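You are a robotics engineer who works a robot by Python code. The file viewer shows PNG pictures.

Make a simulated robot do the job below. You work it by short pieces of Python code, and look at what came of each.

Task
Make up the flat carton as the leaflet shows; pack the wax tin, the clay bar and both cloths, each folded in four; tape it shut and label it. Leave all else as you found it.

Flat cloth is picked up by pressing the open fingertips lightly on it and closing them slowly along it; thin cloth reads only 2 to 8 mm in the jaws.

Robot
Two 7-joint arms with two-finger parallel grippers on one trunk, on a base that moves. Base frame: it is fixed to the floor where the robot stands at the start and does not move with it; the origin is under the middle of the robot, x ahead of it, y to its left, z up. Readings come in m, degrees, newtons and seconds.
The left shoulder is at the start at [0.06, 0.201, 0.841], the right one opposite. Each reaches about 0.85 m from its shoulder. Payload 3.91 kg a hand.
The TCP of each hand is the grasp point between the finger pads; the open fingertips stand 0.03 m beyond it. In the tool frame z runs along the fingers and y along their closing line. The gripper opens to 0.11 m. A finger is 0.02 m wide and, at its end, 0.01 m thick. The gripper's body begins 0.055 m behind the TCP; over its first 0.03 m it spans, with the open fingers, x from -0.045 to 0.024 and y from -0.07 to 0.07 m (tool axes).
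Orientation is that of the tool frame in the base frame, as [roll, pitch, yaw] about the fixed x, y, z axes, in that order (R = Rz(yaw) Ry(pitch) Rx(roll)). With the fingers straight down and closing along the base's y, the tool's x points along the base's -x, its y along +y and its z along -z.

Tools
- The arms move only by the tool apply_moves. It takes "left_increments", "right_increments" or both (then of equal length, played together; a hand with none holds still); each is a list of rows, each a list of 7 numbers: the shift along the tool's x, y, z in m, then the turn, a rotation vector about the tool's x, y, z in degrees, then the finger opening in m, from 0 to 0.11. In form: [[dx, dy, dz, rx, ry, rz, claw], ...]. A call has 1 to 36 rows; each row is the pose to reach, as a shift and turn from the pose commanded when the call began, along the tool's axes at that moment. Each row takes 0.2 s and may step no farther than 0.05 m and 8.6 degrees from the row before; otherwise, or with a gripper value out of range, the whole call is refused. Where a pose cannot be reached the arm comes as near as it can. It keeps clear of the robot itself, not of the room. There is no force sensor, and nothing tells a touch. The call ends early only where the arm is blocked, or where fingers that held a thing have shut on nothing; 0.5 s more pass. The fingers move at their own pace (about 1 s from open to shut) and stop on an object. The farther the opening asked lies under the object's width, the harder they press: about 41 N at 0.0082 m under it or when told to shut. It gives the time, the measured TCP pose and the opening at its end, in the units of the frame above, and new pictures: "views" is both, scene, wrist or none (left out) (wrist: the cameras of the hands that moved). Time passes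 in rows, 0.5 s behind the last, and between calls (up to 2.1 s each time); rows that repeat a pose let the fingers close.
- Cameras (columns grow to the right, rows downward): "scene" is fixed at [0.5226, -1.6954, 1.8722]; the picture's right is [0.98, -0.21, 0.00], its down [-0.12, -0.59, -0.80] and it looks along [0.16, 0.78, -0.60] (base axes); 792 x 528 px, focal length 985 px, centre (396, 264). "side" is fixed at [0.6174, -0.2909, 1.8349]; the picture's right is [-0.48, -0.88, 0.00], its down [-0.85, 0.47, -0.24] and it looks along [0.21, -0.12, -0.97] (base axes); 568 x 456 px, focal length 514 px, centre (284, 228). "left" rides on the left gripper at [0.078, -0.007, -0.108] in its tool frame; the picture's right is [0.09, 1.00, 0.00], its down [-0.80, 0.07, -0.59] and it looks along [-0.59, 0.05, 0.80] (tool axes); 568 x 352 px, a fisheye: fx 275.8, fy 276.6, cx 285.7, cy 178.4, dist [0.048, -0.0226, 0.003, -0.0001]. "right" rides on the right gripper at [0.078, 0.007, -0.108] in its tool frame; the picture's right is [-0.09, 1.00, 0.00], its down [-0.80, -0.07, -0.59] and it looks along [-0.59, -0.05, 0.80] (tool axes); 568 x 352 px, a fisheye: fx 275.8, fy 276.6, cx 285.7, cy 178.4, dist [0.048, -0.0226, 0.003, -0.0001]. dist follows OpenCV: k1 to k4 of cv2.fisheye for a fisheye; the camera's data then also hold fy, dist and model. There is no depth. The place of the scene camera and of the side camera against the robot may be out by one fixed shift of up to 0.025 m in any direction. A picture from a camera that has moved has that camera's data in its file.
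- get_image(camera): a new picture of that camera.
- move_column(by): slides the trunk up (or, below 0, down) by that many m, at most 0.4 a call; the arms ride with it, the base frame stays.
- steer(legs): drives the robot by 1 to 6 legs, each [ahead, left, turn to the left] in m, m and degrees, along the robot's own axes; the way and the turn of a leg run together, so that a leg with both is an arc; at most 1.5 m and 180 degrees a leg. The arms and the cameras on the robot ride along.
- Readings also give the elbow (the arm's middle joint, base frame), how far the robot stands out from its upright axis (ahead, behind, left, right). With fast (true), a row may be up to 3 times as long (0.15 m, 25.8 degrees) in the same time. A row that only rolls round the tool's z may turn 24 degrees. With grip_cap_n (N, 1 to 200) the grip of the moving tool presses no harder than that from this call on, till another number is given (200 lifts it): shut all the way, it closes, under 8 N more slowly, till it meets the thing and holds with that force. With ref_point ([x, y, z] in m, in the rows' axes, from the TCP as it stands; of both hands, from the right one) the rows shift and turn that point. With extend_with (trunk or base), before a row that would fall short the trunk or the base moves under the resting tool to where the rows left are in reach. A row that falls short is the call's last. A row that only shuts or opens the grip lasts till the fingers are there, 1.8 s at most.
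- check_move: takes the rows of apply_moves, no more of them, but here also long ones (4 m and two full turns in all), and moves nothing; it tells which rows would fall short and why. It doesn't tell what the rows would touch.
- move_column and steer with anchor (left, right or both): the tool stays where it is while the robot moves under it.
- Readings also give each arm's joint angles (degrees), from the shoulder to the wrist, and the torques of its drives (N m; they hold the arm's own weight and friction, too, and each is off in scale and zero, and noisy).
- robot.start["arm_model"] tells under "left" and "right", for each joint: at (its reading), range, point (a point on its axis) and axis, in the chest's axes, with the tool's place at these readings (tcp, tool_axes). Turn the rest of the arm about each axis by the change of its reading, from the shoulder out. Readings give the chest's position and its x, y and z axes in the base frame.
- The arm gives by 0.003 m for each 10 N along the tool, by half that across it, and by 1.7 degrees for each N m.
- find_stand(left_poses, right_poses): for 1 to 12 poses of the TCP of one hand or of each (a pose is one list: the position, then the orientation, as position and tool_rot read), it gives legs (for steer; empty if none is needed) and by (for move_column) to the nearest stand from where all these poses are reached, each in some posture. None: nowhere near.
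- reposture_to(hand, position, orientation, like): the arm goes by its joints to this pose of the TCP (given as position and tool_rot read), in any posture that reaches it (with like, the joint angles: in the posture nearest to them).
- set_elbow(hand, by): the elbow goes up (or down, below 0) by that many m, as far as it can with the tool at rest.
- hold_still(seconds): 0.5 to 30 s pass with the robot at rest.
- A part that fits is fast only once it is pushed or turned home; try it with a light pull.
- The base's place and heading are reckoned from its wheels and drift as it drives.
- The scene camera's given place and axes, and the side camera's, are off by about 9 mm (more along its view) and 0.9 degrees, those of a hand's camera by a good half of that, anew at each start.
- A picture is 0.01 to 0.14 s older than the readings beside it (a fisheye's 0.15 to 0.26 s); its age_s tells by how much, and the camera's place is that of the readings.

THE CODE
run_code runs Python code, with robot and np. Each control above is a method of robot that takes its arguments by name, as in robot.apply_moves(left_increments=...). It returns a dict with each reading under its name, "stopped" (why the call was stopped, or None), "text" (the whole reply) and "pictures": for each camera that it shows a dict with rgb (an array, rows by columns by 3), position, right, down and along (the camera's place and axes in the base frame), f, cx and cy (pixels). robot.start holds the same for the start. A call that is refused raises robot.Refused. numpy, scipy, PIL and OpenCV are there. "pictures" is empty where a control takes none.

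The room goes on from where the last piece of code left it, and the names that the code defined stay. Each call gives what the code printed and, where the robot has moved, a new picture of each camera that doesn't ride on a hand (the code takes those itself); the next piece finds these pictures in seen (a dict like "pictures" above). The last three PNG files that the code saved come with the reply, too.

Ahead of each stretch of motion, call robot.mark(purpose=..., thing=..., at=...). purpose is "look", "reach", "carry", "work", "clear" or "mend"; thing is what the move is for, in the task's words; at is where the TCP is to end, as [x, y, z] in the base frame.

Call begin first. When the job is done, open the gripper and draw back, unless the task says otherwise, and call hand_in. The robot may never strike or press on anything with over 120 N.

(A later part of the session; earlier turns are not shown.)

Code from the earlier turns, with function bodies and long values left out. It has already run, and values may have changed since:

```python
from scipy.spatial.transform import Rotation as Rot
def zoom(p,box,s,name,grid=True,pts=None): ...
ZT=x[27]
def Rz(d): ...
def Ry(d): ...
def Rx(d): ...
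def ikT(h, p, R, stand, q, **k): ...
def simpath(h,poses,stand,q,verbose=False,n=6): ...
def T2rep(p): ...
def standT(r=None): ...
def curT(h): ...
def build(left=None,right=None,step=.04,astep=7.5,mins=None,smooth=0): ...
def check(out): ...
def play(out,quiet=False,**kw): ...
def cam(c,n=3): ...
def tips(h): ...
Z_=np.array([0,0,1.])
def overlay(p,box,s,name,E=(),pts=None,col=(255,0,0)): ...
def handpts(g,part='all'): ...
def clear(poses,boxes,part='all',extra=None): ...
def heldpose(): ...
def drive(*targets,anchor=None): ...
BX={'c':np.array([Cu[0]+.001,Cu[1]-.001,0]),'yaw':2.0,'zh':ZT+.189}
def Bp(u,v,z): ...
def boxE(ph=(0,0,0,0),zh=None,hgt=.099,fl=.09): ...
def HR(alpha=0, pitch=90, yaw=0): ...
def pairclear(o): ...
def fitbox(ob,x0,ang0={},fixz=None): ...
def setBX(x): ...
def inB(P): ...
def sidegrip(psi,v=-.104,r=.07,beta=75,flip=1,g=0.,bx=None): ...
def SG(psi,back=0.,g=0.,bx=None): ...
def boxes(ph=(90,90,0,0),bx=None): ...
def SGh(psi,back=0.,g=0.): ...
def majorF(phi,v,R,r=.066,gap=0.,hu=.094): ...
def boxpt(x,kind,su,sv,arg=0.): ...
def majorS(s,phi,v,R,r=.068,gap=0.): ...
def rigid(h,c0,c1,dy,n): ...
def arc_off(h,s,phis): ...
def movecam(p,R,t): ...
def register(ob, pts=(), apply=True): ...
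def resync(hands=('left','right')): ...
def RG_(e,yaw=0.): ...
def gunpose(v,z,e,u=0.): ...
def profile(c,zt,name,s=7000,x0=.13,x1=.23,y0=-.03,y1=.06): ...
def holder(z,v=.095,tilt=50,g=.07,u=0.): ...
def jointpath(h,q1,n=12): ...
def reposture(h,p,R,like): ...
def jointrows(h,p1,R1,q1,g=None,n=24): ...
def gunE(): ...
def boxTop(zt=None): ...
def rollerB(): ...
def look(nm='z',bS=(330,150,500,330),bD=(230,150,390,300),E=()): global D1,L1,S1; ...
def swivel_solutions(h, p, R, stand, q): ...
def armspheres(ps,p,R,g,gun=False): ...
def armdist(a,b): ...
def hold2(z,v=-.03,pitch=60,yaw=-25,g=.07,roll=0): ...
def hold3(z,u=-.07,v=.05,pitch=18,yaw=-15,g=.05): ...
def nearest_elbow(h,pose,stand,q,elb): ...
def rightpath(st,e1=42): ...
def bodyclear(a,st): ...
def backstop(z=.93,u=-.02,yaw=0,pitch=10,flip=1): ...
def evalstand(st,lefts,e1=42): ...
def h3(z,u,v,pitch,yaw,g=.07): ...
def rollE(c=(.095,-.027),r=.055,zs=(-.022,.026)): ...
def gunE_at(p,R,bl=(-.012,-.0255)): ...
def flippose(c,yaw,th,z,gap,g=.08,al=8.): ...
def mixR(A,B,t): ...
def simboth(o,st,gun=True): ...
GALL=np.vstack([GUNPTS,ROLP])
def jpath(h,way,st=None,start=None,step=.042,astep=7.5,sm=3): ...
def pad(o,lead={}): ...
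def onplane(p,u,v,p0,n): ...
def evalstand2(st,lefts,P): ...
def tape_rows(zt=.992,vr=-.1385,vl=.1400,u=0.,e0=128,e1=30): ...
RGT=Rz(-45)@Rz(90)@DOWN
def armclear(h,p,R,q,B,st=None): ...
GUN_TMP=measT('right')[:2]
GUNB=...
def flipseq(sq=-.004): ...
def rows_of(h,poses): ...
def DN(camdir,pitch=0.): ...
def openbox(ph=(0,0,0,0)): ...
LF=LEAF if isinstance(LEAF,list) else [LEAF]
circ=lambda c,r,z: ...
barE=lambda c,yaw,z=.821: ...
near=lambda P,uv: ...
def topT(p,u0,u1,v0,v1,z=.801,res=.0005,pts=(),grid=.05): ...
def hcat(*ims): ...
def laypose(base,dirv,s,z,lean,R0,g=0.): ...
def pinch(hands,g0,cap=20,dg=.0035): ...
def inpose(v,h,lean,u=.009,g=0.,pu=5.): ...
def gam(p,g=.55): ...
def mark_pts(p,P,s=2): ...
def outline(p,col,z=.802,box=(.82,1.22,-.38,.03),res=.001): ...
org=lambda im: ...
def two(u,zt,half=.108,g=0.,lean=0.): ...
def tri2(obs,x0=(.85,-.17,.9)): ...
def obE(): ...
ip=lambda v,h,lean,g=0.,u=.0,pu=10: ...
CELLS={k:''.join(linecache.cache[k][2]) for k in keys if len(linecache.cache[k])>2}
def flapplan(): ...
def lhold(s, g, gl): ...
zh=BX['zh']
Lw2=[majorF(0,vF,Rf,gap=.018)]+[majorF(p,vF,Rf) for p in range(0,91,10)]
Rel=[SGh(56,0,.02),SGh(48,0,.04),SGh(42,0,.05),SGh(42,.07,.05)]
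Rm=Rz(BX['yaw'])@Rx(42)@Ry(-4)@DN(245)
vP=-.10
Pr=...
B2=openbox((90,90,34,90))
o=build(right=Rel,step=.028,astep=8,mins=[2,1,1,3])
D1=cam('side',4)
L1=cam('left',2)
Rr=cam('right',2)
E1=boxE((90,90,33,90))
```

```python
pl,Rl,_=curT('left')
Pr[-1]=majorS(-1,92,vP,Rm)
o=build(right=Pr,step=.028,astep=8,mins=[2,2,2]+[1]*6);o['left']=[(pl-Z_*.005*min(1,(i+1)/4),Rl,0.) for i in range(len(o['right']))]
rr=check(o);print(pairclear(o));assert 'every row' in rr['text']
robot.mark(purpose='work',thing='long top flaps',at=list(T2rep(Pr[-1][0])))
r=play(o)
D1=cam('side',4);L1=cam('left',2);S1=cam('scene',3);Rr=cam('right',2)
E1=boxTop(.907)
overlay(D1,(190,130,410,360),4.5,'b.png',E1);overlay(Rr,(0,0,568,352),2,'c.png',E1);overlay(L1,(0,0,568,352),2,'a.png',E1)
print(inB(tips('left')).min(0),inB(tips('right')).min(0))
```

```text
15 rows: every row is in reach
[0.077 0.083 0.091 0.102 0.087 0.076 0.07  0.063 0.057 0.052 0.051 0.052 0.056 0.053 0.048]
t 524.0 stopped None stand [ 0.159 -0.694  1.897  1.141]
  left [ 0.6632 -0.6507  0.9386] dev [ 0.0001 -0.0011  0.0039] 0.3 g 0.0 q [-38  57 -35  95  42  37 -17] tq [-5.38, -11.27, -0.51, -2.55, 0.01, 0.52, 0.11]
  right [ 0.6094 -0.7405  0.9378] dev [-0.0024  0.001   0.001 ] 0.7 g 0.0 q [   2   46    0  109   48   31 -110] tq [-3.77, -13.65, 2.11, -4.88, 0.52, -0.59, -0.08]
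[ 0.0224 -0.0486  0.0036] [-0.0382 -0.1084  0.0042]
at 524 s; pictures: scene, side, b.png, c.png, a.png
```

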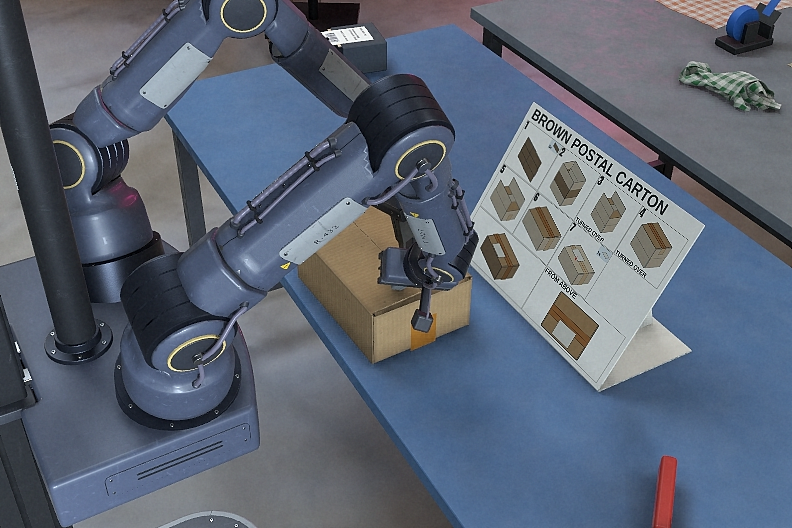

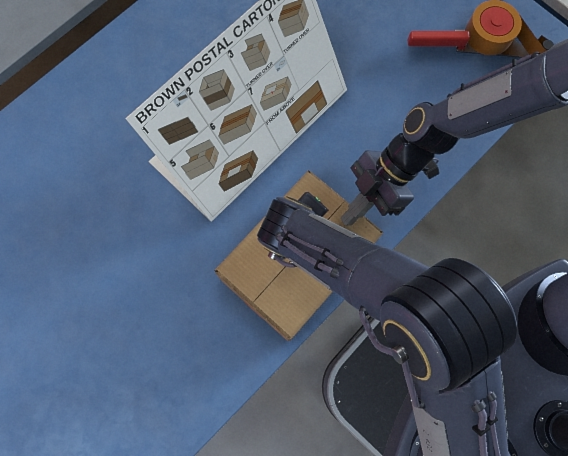

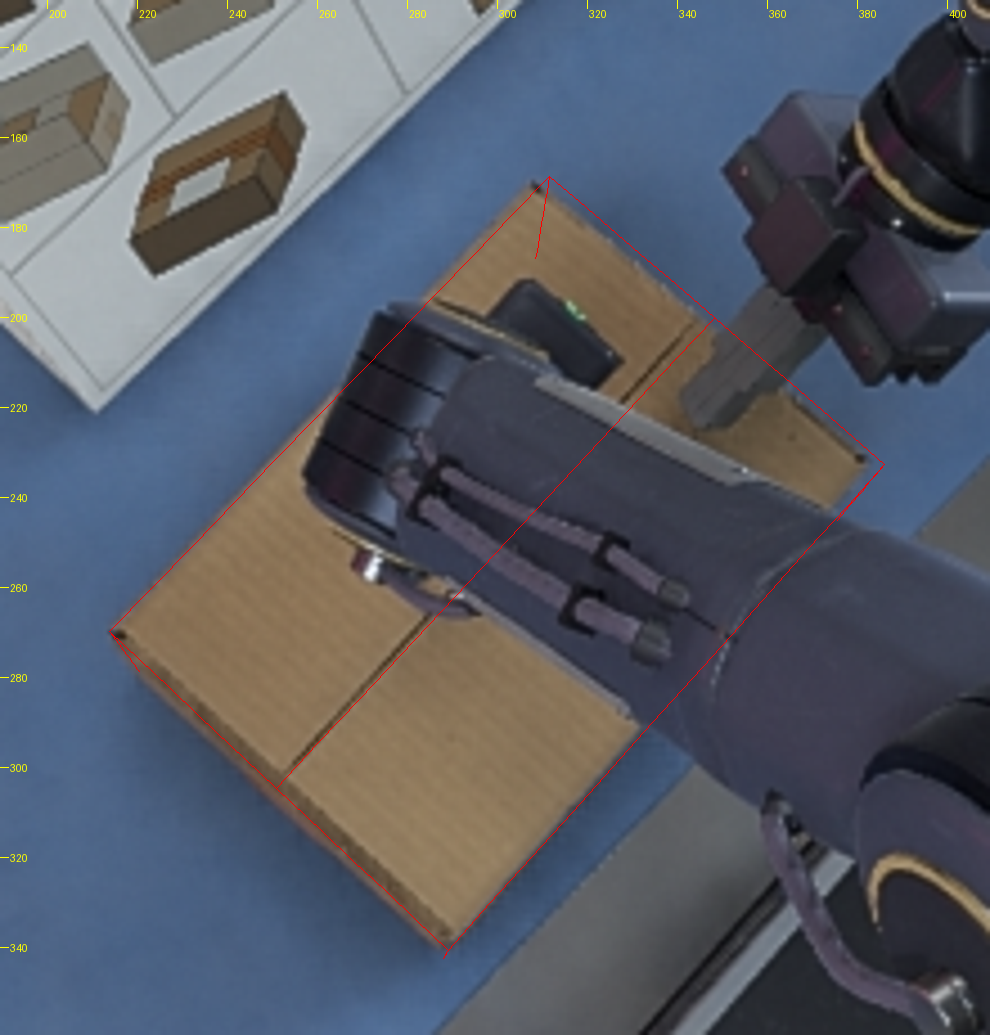

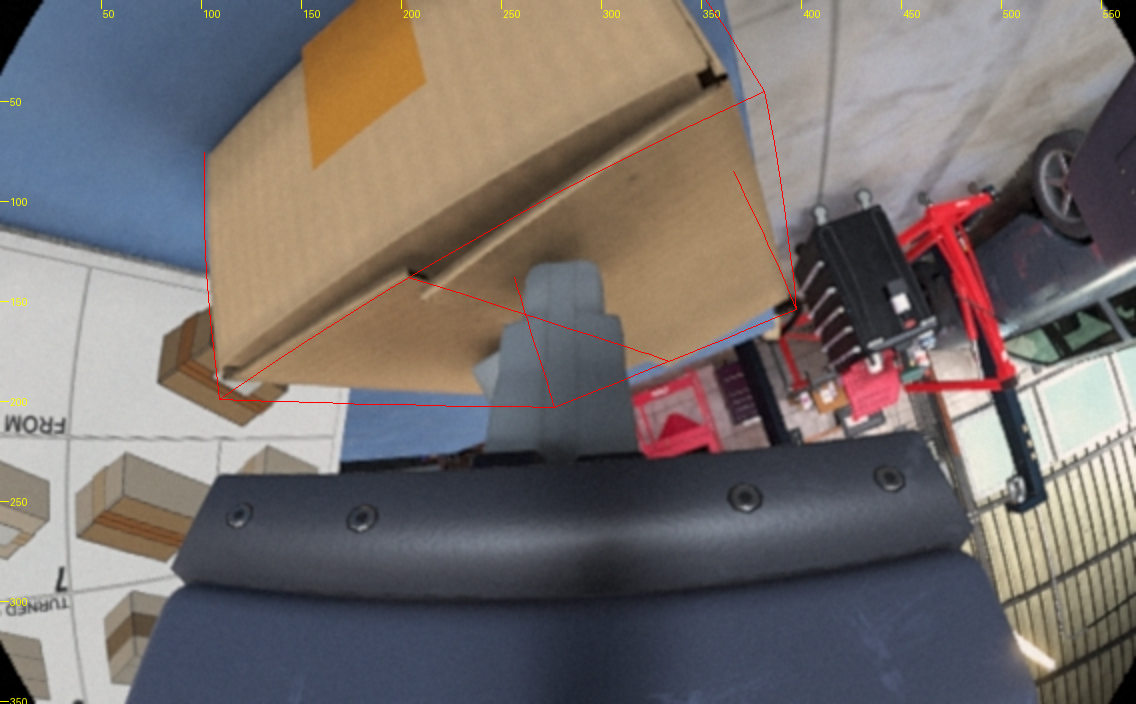

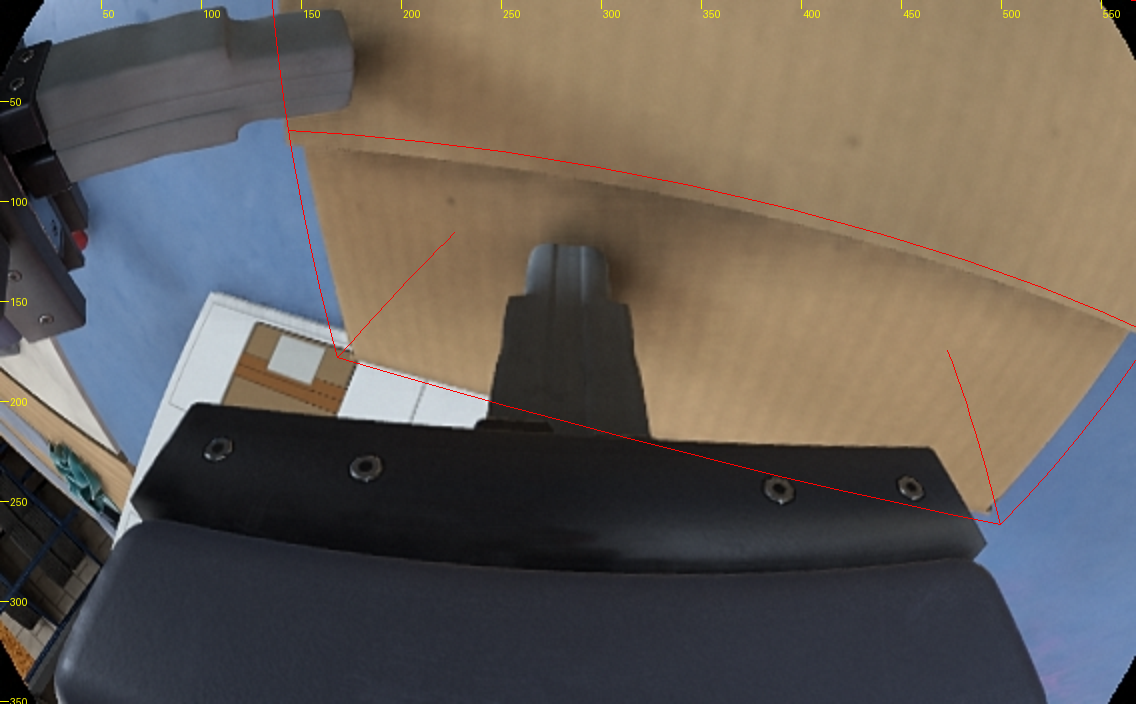

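```python
BX['c']=np.array([.6335,-.6195,0]);BX['yaw']=1.7
Lw=arc_off('left',1,[78,66,54,42]);Rw=arc_off('right',-1,[78,66,54,42])
print([inB(w[0]+w[1][:,2]*.03).round(3) for w in Lw+Rw])
GT=GUN_TMP[0]
Lw+=[(Lw[-1][0]+np.array([0,.01,.05]),None,None),(Bp(0,.09,1.12),HR(25,90,-30),.04),None]
Rw+=[(Rw[-1][0]+np.array([0,-.03,.035]),None,None),(np.array([.67,-1.05,1.0]),mixR(Rm,RGT,.8),.05),(GT+Z_*.085,RGT,.058)]
o=build(Lw,Rw,step=.04,astep=8);rr=check(o);print(pairclear(o));B2=openbox((85,85,45,45));print(clear(o['right'],B2+LF+GUNB),clear(o['left'],B2+LF))
simboth(o,standT(),gun=False)
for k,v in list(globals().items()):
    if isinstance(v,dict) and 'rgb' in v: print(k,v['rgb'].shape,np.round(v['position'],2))
print(CELLS['code63'],CELLS['code64'],CELLS['code65'],CELLS['code66'])
```

```text
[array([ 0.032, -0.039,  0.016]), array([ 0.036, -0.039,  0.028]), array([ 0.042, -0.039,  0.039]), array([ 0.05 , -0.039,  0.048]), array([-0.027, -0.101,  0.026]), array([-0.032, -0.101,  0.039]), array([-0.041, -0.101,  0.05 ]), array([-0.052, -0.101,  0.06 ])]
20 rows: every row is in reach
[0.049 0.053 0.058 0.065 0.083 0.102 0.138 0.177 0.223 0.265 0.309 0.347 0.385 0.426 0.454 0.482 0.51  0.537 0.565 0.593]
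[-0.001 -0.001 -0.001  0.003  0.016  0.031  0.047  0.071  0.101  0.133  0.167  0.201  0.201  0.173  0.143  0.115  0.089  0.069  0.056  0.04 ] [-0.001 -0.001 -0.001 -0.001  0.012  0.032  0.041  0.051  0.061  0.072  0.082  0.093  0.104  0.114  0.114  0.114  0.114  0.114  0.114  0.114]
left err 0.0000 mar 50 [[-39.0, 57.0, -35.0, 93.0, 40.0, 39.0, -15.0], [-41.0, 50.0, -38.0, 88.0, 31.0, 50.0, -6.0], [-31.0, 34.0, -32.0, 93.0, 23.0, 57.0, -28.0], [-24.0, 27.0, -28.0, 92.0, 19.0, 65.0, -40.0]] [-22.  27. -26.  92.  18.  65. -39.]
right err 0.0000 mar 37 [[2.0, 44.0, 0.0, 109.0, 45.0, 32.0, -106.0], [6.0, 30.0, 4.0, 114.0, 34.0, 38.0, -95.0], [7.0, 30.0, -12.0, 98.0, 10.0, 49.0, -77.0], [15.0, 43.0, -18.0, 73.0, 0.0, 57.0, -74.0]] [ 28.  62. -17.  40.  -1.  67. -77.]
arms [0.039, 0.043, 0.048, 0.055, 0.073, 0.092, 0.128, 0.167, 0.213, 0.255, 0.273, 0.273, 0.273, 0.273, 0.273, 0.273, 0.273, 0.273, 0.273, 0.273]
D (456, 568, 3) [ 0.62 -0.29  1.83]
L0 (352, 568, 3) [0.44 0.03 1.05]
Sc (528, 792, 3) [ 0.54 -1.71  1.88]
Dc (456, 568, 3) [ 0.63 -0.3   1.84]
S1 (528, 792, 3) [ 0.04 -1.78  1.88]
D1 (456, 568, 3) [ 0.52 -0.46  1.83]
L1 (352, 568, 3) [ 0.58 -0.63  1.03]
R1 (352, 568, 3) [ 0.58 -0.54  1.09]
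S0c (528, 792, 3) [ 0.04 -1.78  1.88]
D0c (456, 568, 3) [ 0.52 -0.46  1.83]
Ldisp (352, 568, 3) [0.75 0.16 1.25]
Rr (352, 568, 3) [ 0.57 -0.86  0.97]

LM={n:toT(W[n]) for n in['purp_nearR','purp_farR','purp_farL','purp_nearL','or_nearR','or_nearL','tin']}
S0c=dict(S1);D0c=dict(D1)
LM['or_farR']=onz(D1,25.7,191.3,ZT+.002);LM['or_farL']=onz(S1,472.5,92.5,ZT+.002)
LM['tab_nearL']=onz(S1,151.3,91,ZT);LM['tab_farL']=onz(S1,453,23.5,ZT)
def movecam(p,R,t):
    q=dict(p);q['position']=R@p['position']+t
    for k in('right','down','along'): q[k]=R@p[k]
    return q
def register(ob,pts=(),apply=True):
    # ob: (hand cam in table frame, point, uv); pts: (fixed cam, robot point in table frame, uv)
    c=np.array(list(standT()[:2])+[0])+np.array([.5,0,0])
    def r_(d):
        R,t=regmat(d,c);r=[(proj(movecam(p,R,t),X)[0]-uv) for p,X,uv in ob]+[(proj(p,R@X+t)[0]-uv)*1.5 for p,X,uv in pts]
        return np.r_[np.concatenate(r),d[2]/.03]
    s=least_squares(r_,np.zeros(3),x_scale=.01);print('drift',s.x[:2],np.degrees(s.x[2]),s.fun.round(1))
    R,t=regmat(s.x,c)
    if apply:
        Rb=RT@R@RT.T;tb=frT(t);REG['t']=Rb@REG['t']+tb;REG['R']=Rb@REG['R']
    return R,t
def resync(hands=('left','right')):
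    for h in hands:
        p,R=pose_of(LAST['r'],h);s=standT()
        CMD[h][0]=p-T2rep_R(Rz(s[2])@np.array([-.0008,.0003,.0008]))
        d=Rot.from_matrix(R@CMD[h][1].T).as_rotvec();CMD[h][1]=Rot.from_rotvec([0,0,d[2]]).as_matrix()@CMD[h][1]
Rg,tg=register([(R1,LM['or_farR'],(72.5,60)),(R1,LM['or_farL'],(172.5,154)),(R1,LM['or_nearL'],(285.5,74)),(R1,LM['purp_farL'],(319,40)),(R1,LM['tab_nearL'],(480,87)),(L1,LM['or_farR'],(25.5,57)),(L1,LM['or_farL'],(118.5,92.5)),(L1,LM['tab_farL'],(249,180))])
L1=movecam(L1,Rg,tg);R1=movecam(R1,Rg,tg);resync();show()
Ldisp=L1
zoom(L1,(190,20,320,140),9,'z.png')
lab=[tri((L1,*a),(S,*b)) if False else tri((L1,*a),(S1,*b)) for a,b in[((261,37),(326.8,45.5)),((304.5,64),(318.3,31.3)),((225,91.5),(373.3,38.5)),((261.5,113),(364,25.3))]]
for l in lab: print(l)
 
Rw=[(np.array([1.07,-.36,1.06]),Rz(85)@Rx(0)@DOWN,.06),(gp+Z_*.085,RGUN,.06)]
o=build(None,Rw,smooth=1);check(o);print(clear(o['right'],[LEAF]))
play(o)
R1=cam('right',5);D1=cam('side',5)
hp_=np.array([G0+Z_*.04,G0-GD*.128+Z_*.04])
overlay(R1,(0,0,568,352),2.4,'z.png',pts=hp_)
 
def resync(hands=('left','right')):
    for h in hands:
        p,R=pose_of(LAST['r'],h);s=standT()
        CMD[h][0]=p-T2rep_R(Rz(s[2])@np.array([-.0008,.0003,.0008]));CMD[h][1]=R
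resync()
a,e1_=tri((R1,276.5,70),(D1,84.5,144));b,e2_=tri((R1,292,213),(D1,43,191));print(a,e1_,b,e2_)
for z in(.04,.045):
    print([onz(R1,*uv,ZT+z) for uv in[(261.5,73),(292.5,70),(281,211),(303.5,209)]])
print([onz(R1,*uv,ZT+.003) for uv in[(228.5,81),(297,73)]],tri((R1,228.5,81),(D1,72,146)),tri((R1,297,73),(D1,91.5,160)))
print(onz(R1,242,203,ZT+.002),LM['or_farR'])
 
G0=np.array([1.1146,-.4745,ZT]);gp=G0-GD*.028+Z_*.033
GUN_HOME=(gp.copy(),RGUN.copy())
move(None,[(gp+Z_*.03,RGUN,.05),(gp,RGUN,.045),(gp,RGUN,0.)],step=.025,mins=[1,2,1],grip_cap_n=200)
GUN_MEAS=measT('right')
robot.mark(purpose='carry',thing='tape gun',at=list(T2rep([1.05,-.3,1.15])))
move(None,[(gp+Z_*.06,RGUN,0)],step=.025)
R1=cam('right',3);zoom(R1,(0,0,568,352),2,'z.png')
at 524 s; pictures: scene, side
```

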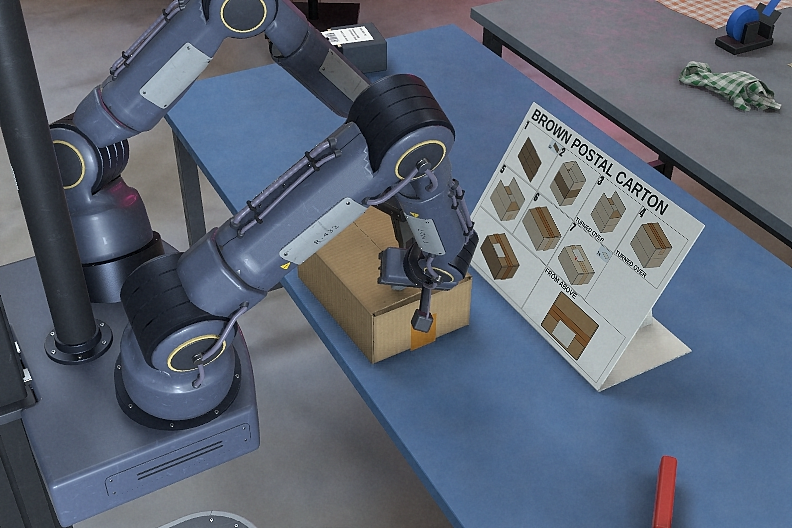

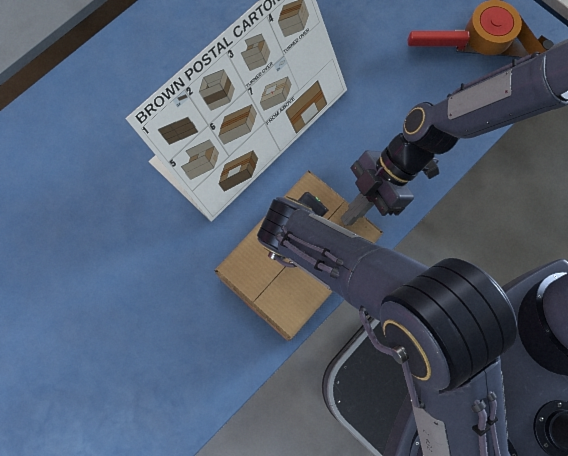

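```python
ZTOP=.906
ST_T=tuple((BX['c']-Rz(BX['yaw'])@np.array([.62,-.126,0]))[:2])+(BX['yaw'],.886);st=standT();print(ST_T)
def precomp(P,to=None,frm=None):
    "pose now that becomes P once the robot has moved from frm to stand to"
    to=to or ST_T;frm=frm or standT();Q=Rz(frm[2]-to[2])
    return (Q@(P[0]-np.array([to[0],to[1],to[3]]))+np.array([frm[0],frm[1],frm[3]]),Q@P[1],P[2])
HLp=precomp(holder(1.015,g=.075))
Lw=arc_off('left',1,[78,66,54,42]);Rw=arc_off('right',-1,[78,66,54,42])
Lw+=[(Lw[-1][0]+np.array([0.005,.005,.05]),None,None),((Lw[-1][0]+Z_*.05)*.35+HLp[0]*.65,mixR(Lw[-1][1],HLp[1],.6),.05),HLp]
Rw+=[(Rw[-1][0]+np.array([0,-.03,.035]),None,None),(np.array([.67,-1.05,1.0]),mixR(Rm,RGT,.8),.05),(GT+Z_*.085,RGT,.058)]
o=build(Lw,Rw,step=.04,astep=8);rr=check(o);print(clear(o['right'],B2+LF+GUNB)[4:].min(),clear(o['left'],B2+LF)[4:].min())
simboth(o,standT(),gun=False)
assert 'every row' in rr['text']
robot.mark(purpose='clear',thing='long top flaps',at=list(T2rep(o['right'][5][0])))
play({h:v[:6] for h,v in o.items()},quiet=True)
robot.mark(purpose='reach',thing='tape gun',at=list(T2rep(GT)))
r=play({h:v[6:] for h,v in o.items()})
Rr=cam('right',4);D1=cam('side',4)
G0t=GT+RGT[:,0]*.028;G0t[2]=ZT+.04
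overlay(Rr,(0,0,568,352),2.4,'a.png',pts=np.array([G0t,G0t-RGT[:,0]*.128]))
overlay(D1,(190,130,410,360),4.5,'b.png',boxE((88,88,46,46)))
```

```text
(np.float64(0.010034939971257817), np.float64(-0.5119485289577264), 1.7, 0.886)
20 rows: every row is in reach
0.016 0.013
left err 0.0001 mar 24 [[-39.0, 57.0, -35.0, 93.0, 40.0, 39.0, -15.0], [-41.0, 50.0, -38.0, 86.0, 31.0, 51.0, -6.0], [-32.0, 41.0, -25.0, 76.0, 27.0, 56.0, -32.0], [-21.0, 43.0, -10.0, 56.0, 28.0, 71.0, -58.0]] [-15.  54.   2.  26.  27.  91. -72.]
right err 0.0000 mar 37 [[2.0, 44.0, 0.0, 109.0, 45.0, 32.0, -106.0], [6.0, 30.0, 4.0, 114.0, 34.0, 38.0, -95.0], [7.0, 30.0, -12.0, 98.0, 10.0, 49.0, -77.0], [15.0, 43.0, -18.0, 73.0, 0.0, 57.0, -74.0]] [ 28.  62. -17.  40.  -1.  67. -77.]
arms [0.039, 0.043, 0.048, 0.055, 0.072, 0.089, 0.117, 0.145, 0.178, 0.205, 0.226, 0.251, 0.273, 0.273, 0.273, 0.273, 0.273, 0.273, 0.273, 0.273]
t 529.5 stopped None stand [ 0.159 -0.694  1.897  1.141]
  left [ 0.7787 -0.6868  1.2992] dev [-0.0003  0.0007  0.0026] 0.4 g 0.0749 q [-19  53 -13  29  40  92 -75] tq [-6.41, -15.45, 0.73, -6.5, 0.69, -0.3, 0.15]
  right [ 0.7376 -1.218   0.9175] dev [-0.0011  0.0015 -0.0007] 0.2 g 0.058 q [ 22  62 -33  44  14  66 -83] tq [-6.1, -20.36, -1.2, -6.15, -0.09, -0.07, 0.03]
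at 529 s; pictures: scene, side, a.png, b.png
```

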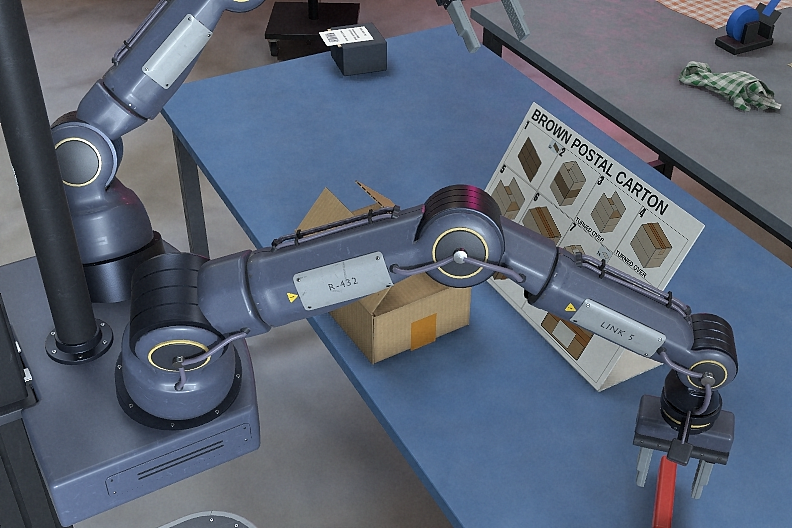

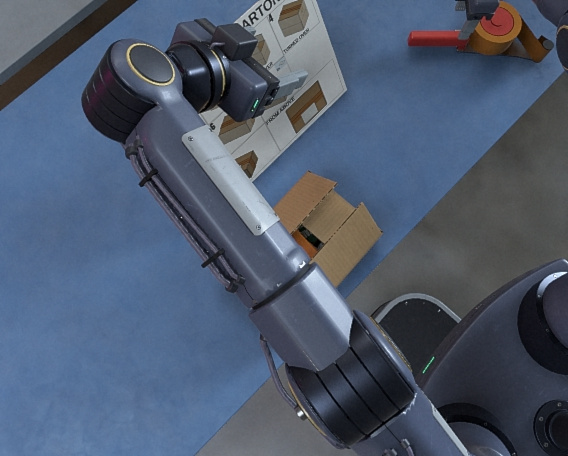

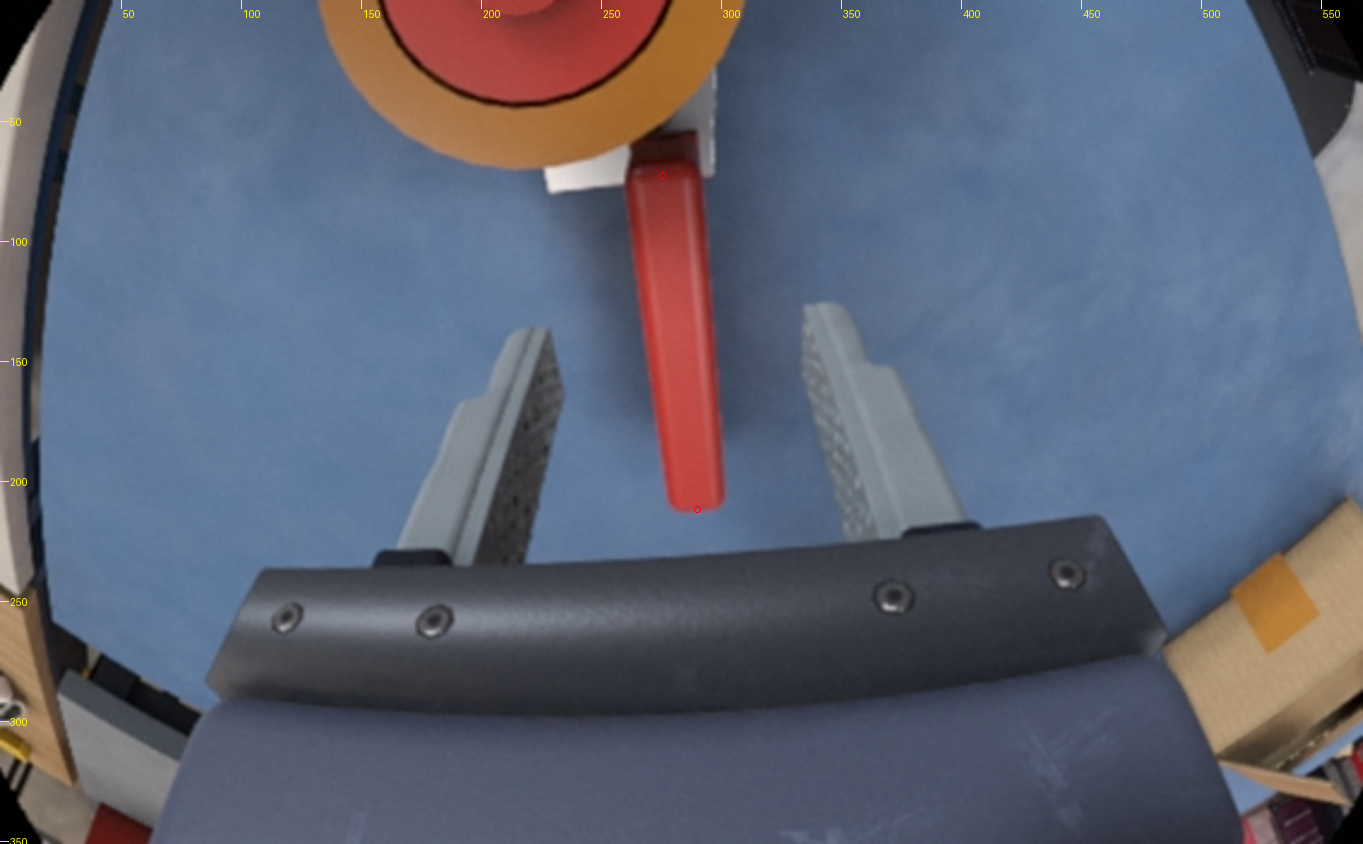

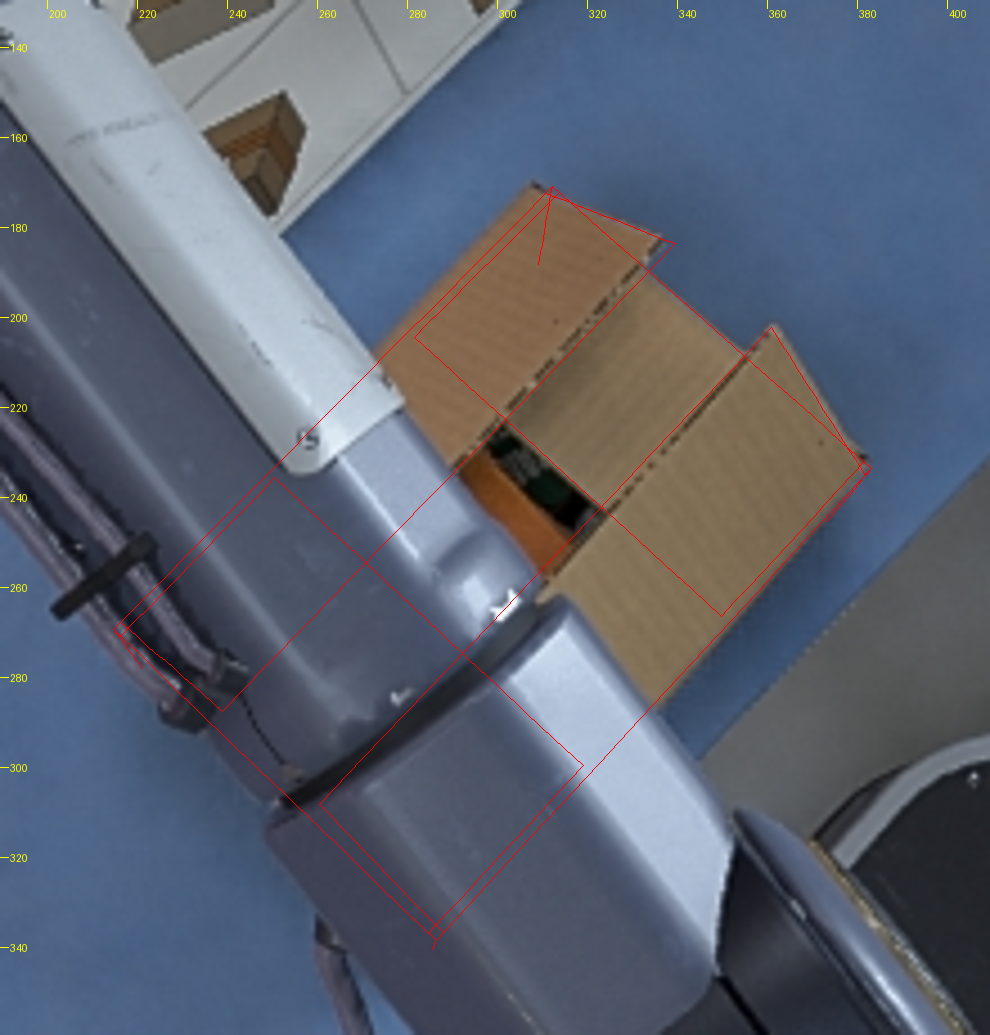

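```python
gp2=GT+RGT[:,0]*.0007+np.array([.0008,-.001,0]);gp2[2]=.8325
o=build(right=[(gp2+Z_*.03,RGT,.05),(gp2,RGT,.045),(gp2,RGT,0.)],step=.025,mins=[1,2,1]);rr=check(o);assert 'every row' in rr['text']
r=play(o,grip_cap_n=200)
Rr=cam('right',3);zoom(Rr,(0,0,568,352),2,'a.png',grid=False)
S1=cam('scene',4);D1=cam('side',4)
overlay(D1,(400,0,568,90),6,'b.png',gunE(),pts=tips('right'))
```

```text
6 rows: every row is in reach
t 532.0 stopped None stand [ 0.159 -0.694  1.897  1.141]
  left [ 0.7789 -0.6872  1.2984] dev [-0.0001  0.0003  0.0018] 0.4 g 0.0749 q [-19  53 -13  29  40  92 -75] tq [-6.71, -15.57, 0.53, -6.99, 0.77, -0.36, 0.11]
  right [ 0.7384 -1.2197  0.8314] dev [-0.0006  0.0013 -0.0011] 0.2 g 0.0218 q [ 26  72 -33  39  17  61 -84] tq [-4.83, -20.17, -1.56, -6.15, -0.23, 0.18, -0.04]
at 532 s; pictures: scene, side, a.png, b.png
```

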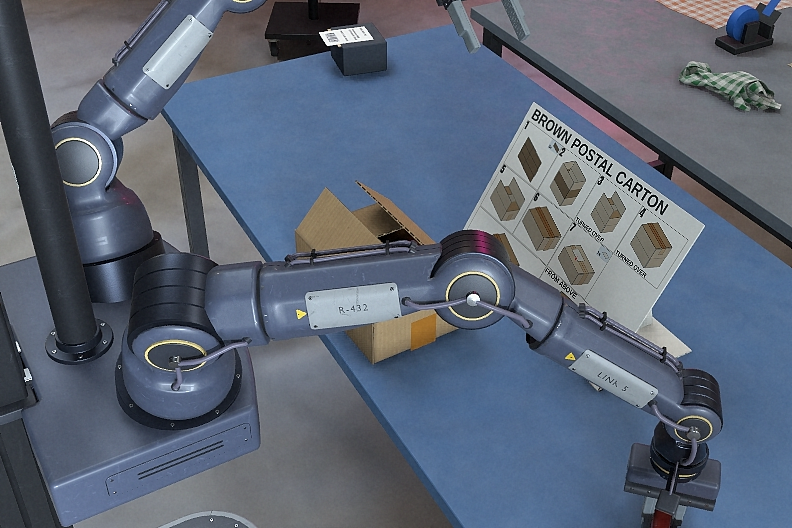

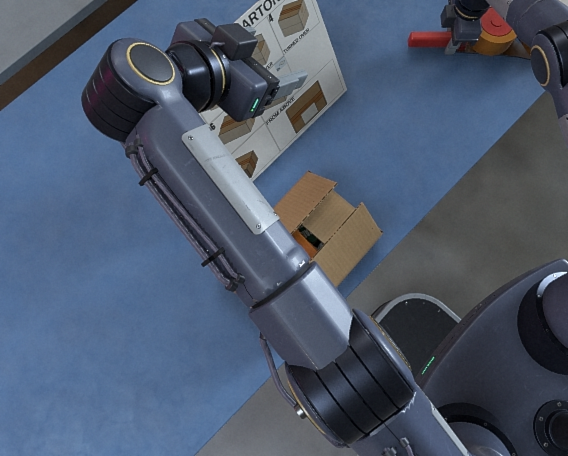

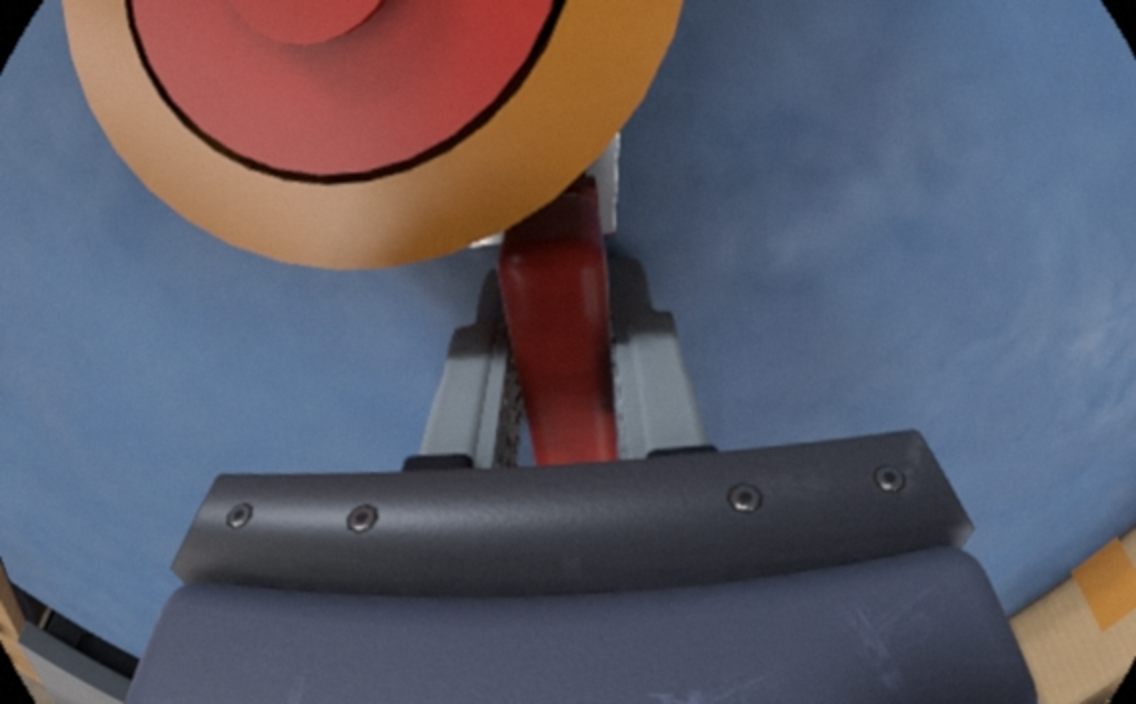

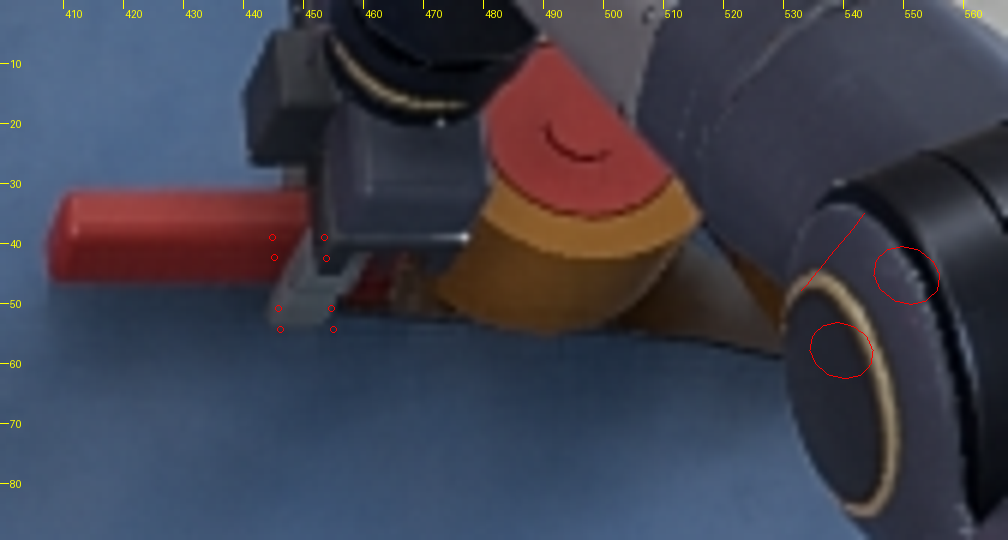

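```python
G0T=gunpose(-.19,ZTOP-.035,128);G0p=precomp(G0T);print(G0p[0])
print(ikT('right',G0T[0],G0T[1],ST_T,np.array([60,25,40,92,-40,-20,20.]),it=80)[:2])
oR=jpath('right',[(gp2+Z_*.07,RGT,0,None),(np.array([.70,-1.22,1.12]),Ry(-35)@Rz(-35)@RGT,0,[40,35,0,65,-5,45,-70]),(*G0p,[60,25,40,92,-40,-20,20])])
o=pad({'left':[curT('left')],'right':oR});S_=simboth(o,standT())
B2=openbox((88,88,46,46))
print('gun',clear(oR,B2+LF,extra=GALL));print('gun z',[round(float((p+GALL@R.T)[:,2].min()),3) for p,R,g in oR])
rr=check({'right':oR})
# the taping run itself, from the taping stand
A,B,sB,C,sC=tape_rows(zt=ZTOP,vr=-.1378,vl=.1345)
allp=[G0T]+A+B+C+[gunpose(.140,ZTOP-.051,53.5),gunpose(.1405,ZTOP-.046,58)]
print('z low',[round(float((p+np.vstack([GALL,handpts(.022)])@R.T)[:,2].min()),3) for p,R,g in allp])
print('leaf',clear(allp,LF,extra=GALL).min())
```

```text
[ 0.7918 -1.1362  1.2658]
(array([ 70.9643,  30.9276,  59.396 ,  90.4227, -54.056 , -17.1933,  43.6488]), np.float64(4.663088569590934e-05))
right 19 rows [[26.0, 74.0, -33.0, 35.0, 17.0, 63.0, -83.0], [23.0, 66.0, -33.0, 40.0, 15.0, 67.0, -83.0], [40.0, 23.0, 4.0, 77.0, 8.0, 40.0, -56.0], [71.0, 31.0, 59.0, 90.0, -54.0, -17.0, 44.0]]
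left err 0.0001 mar 23 [[-18.0, 55.0, -12.0, 26.0, 39.0, 92.0, -74.0], [-17.0, 55.0, -7.0, 26.0, 34.0, 92.0, -73.0], [-16.0, 54.0, -2.0, 26.0, 31.0, 91.0, -72.0], [-15.0, 54.0, 2.0, 26.0, 27.0, 91.0, -72.0], [-14.0, 54.0, 5.0, 26.0, 24.0, 90.0, -71.0]] [-14.  55.   7.  26.  23.  90. -71.]
right err 0.0000 mar 36 [[25.0, 69.0, -33.0, 38.0, 15.0, 65.0, -83.0], [26.0, 47.0, -27.0, 57.0, 21.0, 55.0, -75.0], [21.0, 27.0, -24.0, 78.0, 28.0, 36.0, -63.0], [31.0, 24.0, -3.0, 84.0, 51.0, 13.0, -68.0], [77.0, 43.0, 77.0, 89.0, 51.0, -10.0, -83.0]] [ 80.  53.  91.  90.  39. -11. -74.]
arms [0.273, 0.273, 0.273, 0.273, 0.273, 0.273, 0.273, 0.273, 0.273, 0.273, 0.273, 0.273, 0.273, 0.273, 0.273, 0.273, 0.273, 0.273, 0.273]
gun [0.172 0.19  0.212 0.232 0.251 0.269 0.286 0.3   0.308 0.314 0.309 0.289 0.259 0.231 0.207 0.187 0.174 0.169 0.175]
gun z [0.841, 0.869, 0.879, 0.89, 0.903, 0.922, 0.945, 0.962, 0.966, 0.962, 0.96, 0.963, 0.97, 0.982, 1.0, 1.023, 1.05, 1.081, 1.114]
19 rows: every row is in reach
z low [0.859, 0.844, 0.842, 0.87, 0.886, 0.894, 0.9, 0.902, 0.902, 0.902, 0.902, 0.903, 0.903, 0.9, 0.894, 0.886, 0.842, 0.843, 0.848]
leaf 0.156
at 532 s; pictures: scene, side
```

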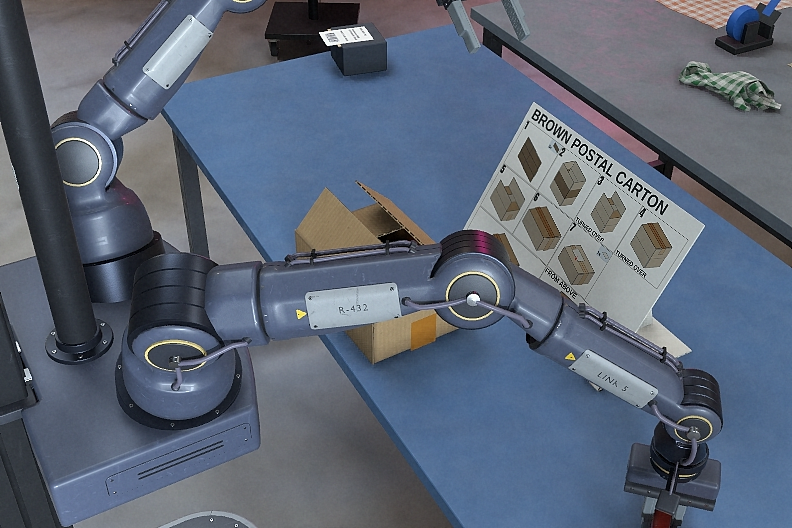

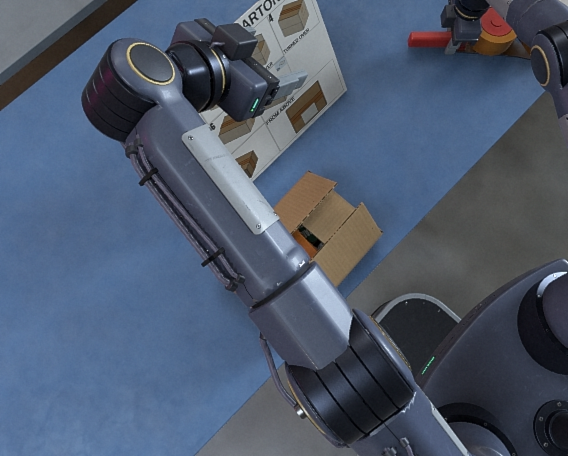

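```python
cut=[gunpose(.137,ZTOP-.052,42),gunpose(.140,ZTOP-.051,53.5),gunpose(.1405,ZTOP-.046,58)]
run=[precomp(x) for x in A[1:]+B[1:2]+B[3:4]+B[5:]+C[:1]+C[3:4]+C[5:]+cut[2:]]
full=oR+run;print(len(full))
HLow=h3(ZTOP-.011,-.055,0,4.5,-15,.1)
swing=[h3(ZTOP+.012,-.005,.105,36,-85),h3(ZTOP+.018,-.04,.09,18,-55),h3(ZTOP+.012,-.055,.03,8,-22,.1),HLow]
r=robot.check_move(right_increments=rows_of('right',full));print(r['text'])
# own simulation, from the taping stand, for both possible wrist branches
for q0 in([71,31,59,90,-54,-17,44],[80,53,91,90,39,-11,-74]):
    S=simpath('right',[w[:2] for w in [G0T]+A+B+C+cut],ST_T,np.array(q0,float),n=3)
    print('err %.4f mar %.0f'%(max(s[0] for s in S),min(s[1] for s in S)))
    for s in S[::3]: print('  ',s[2].round(0),s[3].round(2))
```

```text
29
right hand would fall short: row 26 (row 26: the arm would meet the other arm; short by 0.007 m and 1.0 degrees; another posture of the arm reaches the last pose; with extend_with the robot looks for a place from which the rows are in reach)
err 0.0000 mar 49
   [ 69.  30.  56.  90. -56. -19.  47.] [ 0.14 -0.96  1.11]
   [ 53.  19.  39.  97. -38. -23.  37.] [ 0.15 -0.9   1.16]
   [ 37.  12.  29.  95. -29. -17.  22.] [ 0.14 -0.86  1.18]
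   [-25.  19.  -1.  98.  45. -35. -79.] [ 0.17 -0.78  1.2 ]
   [ -52.   52.   -9.   73.   67.  -52. -121.] [ 0.23 -0.58  1.15]
   [ -56.   57.  -15.   71.   69.  -51. -121.] [ 0.23 -0.55  1.14]
   [-54.  49. -17.  81.  63. -49. -92.] [ 0.22 -0.59  1.17]
err 0.0000 mar 46
   [ 80.  51.  89.  90.  34. -10. -67.] [ 0.13 -1.03  1.  ]
   [ 76.  43.  86.  97.  21. -18. -50.] [ 0.14 -1.    1.04]
   [ 68.  25.  74.  95.  17. -15. -40.] [ 0.13 -0.94  1.13]
   [  4.  22.  36.  98.  46. -43. -92.] [ 0.2  -0.82  1.18]
   [ -42.   52.   10.   73.   58.  -60. -126.] [ 0.27 -0.61  1.14]
   [ -51.   56.   -5.   71.   64.  -55. -123.] [ 0.25 -0.57  1.14]
   [-51.  48. -11.  81.  61. -51. -94.] [ 0.23 -0.6   1.17]
at 532 s; pictures: scene, side
```

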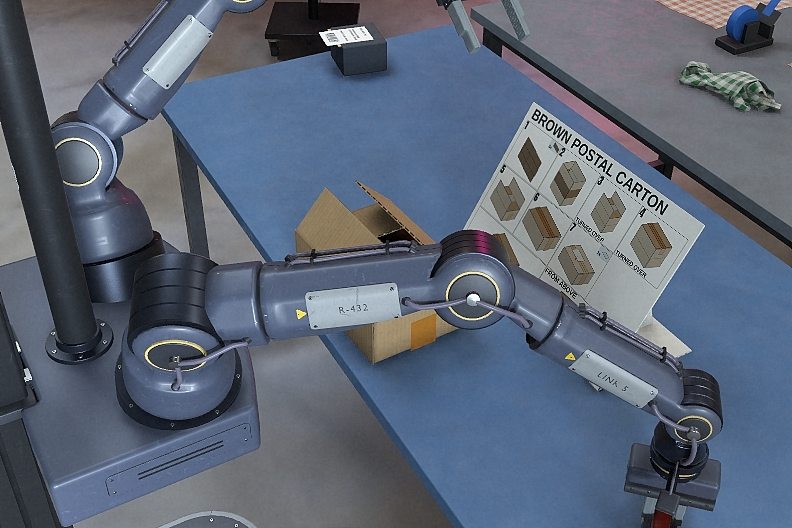

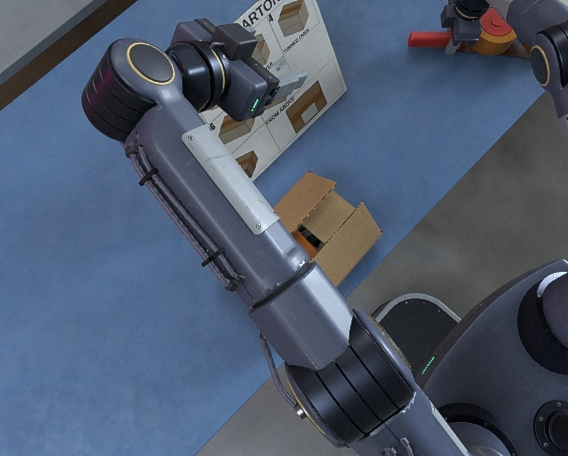

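```python
robot.mark(purpose='carry',thing='tape gun',at=list(T2rep(G0T[0])))
r=play({'right':oR})
r=drive(ST_T[:3]);resync()
S1=cam('scene',4);D1=cam('side',4);L1=cam('left',3)
E2=boxE((88,88,46,46))
overlay(L1,(0,0,568,352),2.2,'a.png',E2+gunE());overlay(S1,(250,0,600,380),3,'b.png',E2+gunE(),pts=np.vstack([tips('left'),tips('right')]));overlay(D1,(200,50,568,400),3,'c.png',E2+gunE(),pts=np.vstack([tips('left'),tips('right')]))
```

```text
t 536.6 stopped None stand [ 0.159 -0.694  1.897  1.141]
  left [ 0.7789 -0.6875  1.2982] dev [-0.     -0.      0.0016] 0.4 g 0.0749 q [-19  53 -13  29  40  92 -75] tq [-6.68, -16.4, 0.47, -6.62, 0.75, -0.36, 0.09]
  right [ 0.7909 -1.1364  1.2645] dev [-0.0009 -0.0002 -0.0013] 0.4 g 0.0218 q [  39   19   12   92  121   33 -112] tq [-4.06, -16.83, 3.92, -8.54, 0.54, 1.67, 0.15]
t 538.7 stopped None stand [ 0.009 -0.518  1.697  1.141]
  left [ 0.6305 -0.5128  1.2987] dev [0.0017 0.0019 0.0021] 0.1 g 0.0749 q [-19  53 -13  29  40  92 -75] tq [-6.59, -15.22, 0.44, -7.08, 0.75, -0.34, 0.14]
  right [ 0.6397 -0.9623  1.2653] dev [ 0.0001  0.0012 -0.0005] 0.3 g 0.0218 q [  39   19   12   92  121   33 -112] tq [-4.36, -15.99, 3.98, -8.87, 0.67, 1.68, 0.12]
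at 539 s; pictures: scene, side, a.png, b.png, c.png
```

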